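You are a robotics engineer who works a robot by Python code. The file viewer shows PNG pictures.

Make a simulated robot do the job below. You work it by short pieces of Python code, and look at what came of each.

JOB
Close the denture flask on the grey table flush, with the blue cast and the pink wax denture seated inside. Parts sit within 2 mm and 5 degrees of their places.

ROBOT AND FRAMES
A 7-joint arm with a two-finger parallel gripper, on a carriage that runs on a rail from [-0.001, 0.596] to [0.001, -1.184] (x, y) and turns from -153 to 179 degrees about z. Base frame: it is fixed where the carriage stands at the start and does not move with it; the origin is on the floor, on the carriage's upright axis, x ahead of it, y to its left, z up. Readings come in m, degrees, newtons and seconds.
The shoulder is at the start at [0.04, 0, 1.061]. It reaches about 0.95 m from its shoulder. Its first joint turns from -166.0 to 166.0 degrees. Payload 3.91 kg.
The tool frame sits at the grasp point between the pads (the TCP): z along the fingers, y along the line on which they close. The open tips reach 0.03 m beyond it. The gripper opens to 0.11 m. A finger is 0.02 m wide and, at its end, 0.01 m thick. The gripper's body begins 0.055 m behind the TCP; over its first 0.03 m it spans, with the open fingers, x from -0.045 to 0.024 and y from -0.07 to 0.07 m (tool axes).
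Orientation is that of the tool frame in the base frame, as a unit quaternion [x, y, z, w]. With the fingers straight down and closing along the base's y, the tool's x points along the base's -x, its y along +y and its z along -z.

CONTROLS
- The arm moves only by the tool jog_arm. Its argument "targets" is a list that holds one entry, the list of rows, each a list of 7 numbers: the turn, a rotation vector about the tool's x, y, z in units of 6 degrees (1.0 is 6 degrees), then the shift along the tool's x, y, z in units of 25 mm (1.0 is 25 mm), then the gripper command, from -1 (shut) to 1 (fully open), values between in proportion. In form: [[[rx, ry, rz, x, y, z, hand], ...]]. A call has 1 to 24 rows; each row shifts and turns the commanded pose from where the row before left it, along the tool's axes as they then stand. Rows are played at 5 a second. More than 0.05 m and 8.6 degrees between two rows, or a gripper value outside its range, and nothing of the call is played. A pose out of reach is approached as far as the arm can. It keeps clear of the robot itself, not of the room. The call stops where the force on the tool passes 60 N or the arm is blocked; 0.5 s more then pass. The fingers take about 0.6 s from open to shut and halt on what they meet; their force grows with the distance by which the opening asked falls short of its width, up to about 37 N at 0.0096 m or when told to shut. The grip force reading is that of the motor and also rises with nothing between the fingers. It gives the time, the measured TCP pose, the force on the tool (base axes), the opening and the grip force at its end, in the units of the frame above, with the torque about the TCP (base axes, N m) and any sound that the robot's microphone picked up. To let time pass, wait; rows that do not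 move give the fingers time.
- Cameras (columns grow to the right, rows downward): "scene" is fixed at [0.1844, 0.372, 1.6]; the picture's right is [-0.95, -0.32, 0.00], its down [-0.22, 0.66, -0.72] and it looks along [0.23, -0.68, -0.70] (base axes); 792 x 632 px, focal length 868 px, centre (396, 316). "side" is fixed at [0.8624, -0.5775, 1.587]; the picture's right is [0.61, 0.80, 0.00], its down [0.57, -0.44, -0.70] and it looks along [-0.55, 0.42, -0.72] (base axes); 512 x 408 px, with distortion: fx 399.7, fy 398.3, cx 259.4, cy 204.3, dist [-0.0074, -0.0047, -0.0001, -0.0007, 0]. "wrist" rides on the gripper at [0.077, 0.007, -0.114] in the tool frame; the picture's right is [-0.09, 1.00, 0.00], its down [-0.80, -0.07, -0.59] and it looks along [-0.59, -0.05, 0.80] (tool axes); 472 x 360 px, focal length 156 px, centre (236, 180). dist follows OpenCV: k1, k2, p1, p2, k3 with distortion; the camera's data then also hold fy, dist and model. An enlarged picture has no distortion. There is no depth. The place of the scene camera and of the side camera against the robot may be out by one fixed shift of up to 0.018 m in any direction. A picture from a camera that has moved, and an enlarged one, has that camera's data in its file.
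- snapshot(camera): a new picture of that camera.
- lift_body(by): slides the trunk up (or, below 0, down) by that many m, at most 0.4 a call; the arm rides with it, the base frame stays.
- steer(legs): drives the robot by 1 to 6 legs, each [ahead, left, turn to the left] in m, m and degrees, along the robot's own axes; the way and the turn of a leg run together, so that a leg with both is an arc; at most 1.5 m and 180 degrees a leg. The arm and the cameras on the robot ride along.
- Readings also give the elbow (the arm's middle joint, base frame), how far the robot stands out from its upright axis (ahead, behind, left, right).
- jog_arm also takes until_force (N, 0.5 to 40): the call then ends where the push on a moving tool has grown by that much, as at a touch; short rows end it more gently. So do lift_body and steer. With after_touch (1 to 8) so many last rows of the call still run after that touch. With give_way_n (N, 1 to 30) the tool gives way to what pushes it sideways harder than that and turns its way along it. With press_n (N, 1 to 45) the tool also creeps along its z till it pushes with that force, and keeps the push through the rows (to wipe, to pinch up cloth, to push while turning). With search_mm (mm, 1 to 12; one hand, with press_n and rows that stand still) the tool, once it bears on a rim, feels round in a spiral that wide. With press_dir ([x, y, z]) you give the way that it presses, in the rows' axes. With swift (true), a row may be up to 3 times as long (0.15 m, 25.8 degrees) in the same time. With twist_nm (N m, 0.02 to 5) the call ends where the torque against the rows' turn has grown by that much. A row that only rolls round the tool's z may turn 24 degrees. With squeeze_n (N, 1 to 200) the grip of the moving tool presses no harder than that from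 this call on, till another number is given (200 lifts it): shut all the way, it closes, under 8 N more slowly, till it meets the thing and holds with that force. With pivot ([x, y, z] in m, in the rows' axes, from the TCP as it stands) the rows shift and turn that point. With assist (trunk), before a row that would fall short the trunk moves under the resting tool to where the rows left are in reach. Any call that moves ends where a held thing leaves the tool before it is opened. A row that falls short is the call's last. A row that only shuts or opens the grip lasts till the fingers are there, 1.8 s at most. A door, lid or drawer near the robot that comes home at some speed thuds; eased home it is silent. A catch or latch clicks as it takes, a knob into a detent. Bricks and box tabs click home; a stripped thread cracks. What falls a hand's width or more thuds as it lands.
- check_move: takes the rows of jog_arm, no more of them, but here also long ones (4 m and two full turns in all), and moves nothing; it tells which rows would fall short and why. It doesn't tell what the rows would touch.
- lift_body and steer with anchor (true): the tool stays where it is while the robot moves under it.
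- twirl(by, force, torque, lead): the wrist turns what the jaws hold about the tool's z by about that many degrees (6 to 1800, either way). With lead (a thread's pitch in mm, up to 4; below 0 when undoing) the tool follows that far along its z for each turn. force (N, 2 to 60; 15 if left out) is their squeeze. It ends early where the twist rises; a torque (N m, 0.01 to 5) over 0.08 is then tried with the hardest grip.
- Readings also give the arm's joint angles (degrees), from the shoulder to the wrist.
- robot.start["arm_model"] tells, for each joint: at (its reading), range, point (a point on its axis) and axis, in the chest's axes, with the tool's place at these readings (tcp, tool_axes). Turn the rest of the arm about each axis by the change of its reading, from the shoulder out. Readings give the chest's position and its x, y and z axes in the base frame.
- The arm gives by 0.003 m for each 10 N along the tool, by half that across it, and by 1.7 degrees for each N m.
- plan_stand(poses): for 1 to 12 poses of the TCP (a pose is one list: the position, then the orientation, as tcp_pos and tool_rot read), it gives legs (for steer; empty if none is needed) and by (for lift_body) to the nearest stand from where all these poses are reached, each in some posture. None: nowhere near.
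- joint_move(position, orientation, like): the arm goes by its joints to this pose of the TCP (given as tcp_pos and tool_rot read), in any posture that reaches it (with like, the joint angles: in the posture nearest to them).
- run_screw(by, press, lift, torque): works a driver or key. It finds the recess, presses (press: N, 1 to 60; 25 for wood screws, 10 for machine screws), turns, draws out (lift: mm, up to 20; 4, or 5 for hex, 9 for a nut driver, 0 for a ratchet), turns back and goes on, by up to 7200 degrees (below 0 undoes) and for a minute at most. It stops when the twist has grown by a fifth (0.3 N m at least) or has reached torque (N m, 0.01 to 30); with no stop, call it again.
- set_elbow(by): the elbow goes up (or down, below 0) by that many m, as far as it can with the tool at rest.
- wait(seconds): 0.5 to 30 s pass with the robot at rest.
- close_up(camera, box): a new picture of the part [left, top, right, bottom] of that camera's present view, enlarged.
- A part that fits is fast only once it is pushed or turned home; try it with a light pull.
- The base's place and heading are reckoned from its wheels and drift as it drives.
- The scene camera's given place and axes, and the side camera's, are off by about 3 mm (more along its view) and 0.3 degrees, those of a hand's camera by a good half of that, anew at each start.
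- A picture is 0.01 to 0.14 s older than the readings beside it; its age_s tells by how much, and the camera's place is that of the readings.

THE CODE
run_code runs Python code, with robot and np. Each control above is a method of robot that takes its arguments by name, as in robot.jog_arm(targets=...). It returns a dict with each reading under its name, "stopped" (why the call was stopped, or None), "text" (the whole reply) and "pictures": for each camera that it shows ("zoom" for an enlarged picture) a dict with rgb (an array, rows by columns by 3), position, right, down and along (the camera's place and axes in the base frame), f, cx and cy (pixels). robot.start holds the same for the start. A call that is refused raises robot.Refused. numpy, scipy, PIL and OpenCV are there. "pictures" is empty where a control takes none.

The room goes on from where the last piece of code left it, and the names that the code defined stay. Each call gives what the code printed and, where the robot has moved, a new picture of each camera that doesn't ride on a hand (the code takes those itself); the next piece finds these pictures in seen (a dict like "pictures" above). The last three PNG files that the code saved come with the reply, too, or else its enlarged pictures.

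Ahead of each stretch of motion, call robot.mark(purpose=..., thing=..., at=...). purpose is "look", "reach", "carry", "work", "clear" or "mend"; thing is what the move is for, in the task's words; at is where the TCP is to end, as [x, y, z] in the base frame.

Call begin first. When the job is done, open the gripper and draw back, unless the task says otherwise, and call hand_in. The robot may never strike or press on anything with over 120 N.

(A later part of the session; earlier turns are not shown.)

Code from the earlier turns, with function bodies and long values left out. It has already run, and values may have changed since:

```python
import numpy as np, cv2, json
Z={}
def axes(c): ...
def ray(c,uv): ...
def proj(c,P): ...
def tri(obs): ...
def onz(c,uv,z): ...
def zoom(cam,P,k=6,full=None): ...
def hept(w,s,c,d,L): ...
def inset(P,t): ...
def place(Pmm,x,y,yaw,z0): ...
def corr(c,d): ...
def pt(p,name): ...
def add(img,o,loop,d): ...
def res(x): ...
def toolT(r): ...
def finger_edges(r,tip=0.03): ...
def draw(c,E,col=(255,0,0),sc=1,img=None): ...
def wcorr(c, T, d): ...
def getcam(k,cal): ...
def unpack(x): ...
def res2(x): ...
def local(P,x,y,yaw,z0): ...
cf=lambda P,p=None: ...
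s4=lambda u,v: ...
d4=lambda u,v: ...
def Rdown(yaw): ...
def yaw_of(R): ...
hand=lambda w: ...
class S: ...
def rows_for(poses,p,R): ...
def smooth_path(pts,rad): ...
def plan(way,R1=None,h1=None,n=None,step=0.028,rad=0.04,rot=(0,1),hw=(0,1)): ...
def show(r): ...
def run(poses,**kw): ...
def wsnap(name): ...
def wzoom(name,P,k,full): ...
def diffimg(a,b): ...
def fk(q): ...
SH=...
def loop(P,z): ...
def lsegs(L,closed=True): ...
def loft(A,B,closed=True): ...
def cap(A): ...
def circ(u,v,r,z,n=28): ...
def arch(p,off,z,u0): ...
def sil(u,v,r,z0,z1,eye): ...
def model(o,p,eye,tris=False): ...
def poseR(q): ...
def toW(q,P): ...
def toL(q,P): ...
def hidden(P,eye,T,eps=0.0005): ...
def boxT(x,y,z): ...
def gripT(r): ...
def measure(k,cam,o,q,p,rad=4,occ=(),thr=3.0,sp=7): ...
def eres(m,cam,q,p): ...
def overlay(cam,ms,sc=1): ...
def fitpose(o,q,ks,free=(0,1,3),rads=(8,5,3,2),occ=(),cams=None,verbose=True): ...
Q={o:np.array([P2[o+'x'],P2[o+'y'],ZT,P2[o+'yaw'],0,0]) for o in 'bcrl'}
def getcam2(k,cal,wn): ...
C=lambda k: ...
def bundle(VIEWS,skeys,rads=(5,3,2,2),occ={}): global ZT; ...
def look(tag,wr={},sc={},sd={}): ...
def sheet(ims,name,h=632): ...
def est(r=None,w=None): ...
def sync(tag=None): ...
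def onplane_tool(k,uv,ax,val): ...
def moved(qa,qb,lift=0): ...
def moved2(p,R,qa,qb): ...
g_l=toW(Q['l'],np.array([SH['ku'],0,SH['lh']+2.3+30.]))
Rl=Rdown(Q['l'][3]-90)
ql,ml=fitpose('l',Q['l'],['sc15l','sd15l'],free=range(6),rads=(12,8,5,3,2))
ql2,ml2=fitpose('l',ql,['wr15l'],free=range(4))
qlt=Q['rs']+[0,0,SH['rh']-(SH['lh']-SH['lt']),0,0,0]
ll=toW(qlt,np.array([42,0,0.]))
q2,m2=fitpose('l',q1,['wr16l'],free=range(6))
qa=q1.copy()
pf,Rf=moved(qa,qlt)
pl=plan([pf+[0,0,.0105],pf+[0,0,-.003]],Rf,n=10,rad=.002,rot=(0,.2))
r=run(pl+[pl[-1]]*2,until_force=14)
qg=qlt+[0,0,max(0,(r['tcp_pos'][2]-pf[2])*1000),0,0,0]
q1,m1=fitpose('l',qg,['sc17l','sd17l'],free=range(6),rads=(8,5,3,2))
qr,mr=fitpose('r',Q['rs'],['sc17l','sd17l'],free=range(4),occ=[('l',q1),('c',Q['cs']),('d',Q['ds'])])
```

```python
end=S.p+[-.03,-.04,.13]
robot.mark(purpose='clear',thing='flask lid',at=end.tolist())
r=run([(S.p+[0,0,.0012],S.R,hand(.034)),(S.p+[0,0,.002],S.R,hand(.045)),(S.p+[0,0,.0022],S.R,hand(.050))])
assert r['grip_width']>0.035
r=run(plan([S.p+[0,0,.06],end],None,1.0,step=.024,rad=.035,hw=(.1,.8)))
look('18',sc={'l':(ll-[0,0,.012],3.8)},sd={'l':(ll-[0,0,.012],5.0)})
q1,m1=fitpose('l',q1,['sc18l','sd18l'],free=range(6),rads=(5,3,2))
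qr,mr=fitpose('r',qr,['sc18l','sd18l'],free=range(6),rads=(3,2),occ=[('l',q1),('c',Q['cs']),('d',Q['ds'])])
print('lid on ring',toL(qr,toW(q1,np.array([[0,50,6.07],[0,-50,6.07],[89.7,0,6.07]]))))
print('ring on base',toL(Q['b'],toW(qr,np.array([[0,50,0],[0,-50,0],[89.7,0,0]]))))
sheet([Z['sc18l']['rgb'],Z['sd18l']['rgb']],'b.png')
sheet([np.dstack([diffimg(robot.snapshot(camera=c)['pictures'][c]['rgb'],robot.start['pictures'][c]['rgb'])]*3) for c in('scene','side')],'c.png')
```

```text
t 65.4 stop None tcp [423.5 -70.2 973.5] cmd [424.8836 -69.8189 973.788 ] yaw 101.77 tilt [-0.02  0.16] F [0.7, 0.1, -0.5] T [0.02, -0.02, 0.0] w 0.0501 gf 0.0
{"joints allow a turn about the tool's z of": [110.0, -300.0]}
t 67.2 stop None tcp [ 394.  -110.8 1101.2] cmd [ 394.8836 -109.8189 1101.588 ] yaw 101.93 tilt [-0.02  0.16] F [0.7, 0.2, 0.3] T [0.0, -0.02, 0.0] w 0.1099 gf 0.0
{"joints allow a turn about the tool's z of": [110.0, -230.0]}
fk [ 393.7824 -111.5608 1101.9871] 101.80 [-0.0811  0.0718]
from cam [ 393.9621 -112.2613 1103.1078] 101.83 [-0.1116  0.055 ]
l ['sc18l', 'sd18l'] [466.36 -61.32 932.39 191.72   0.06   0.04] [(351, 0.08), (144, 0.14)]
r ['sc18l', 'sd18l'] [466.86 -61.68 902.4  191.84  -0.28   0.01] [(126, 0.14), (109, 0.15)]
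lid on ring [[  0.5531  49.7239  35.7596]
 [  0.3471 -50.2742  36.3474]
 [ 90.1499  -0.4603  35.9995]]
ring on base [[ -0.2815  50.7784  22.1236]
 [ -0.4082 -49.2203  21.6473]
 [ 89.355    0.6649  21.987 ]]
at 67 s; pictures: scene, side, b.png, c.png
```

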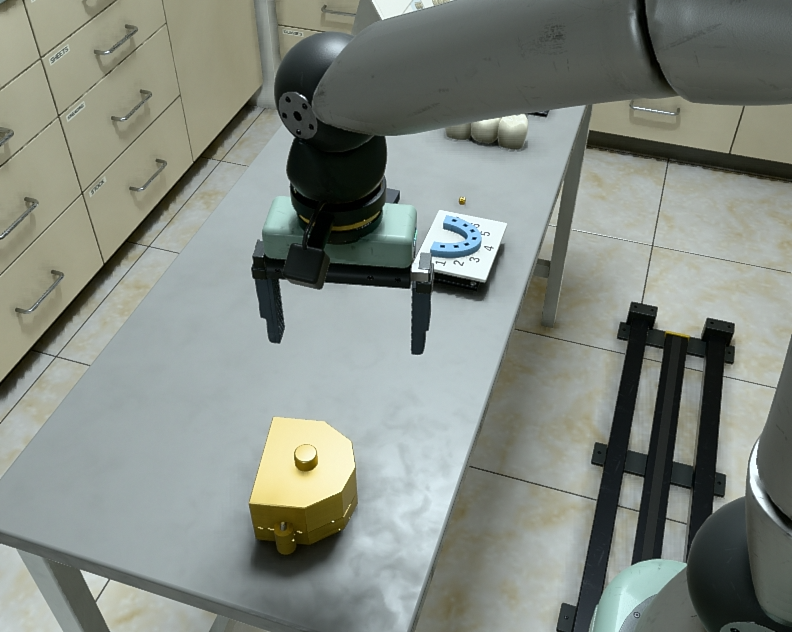

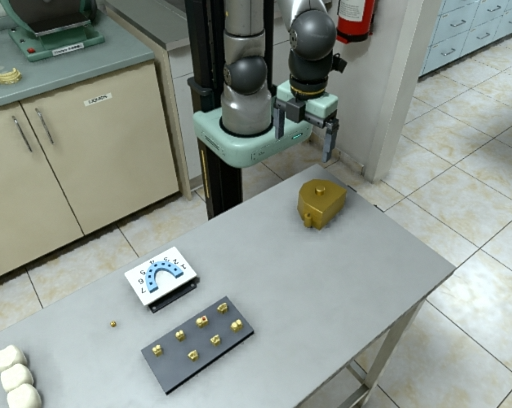

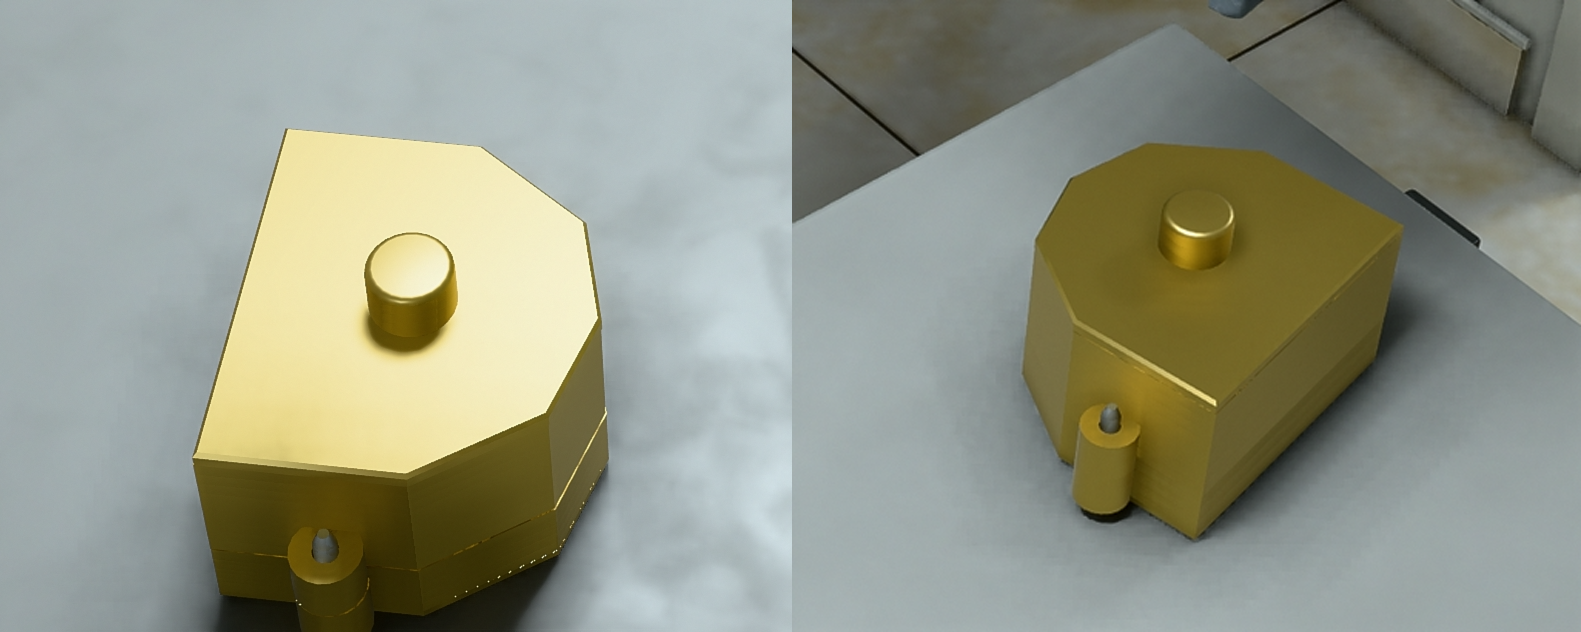

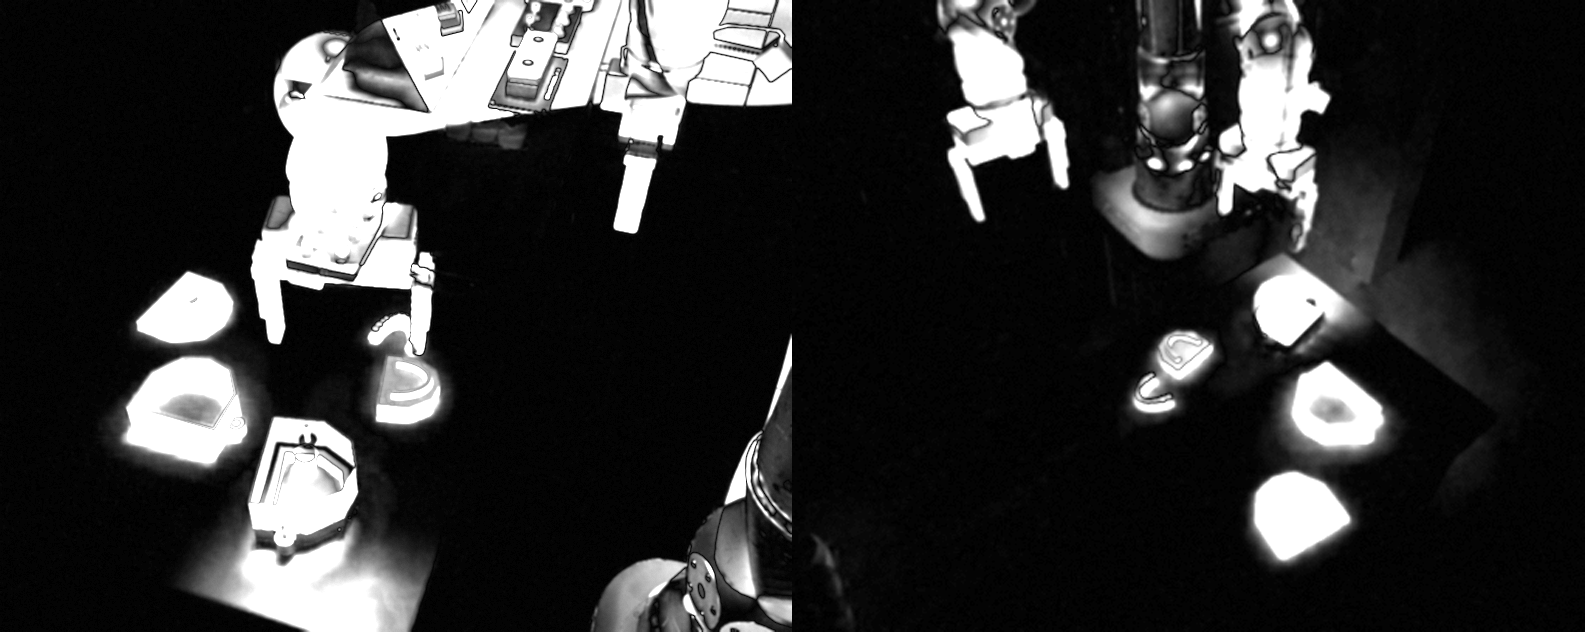

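Request:
hand_in()

```text
Handed in.
```

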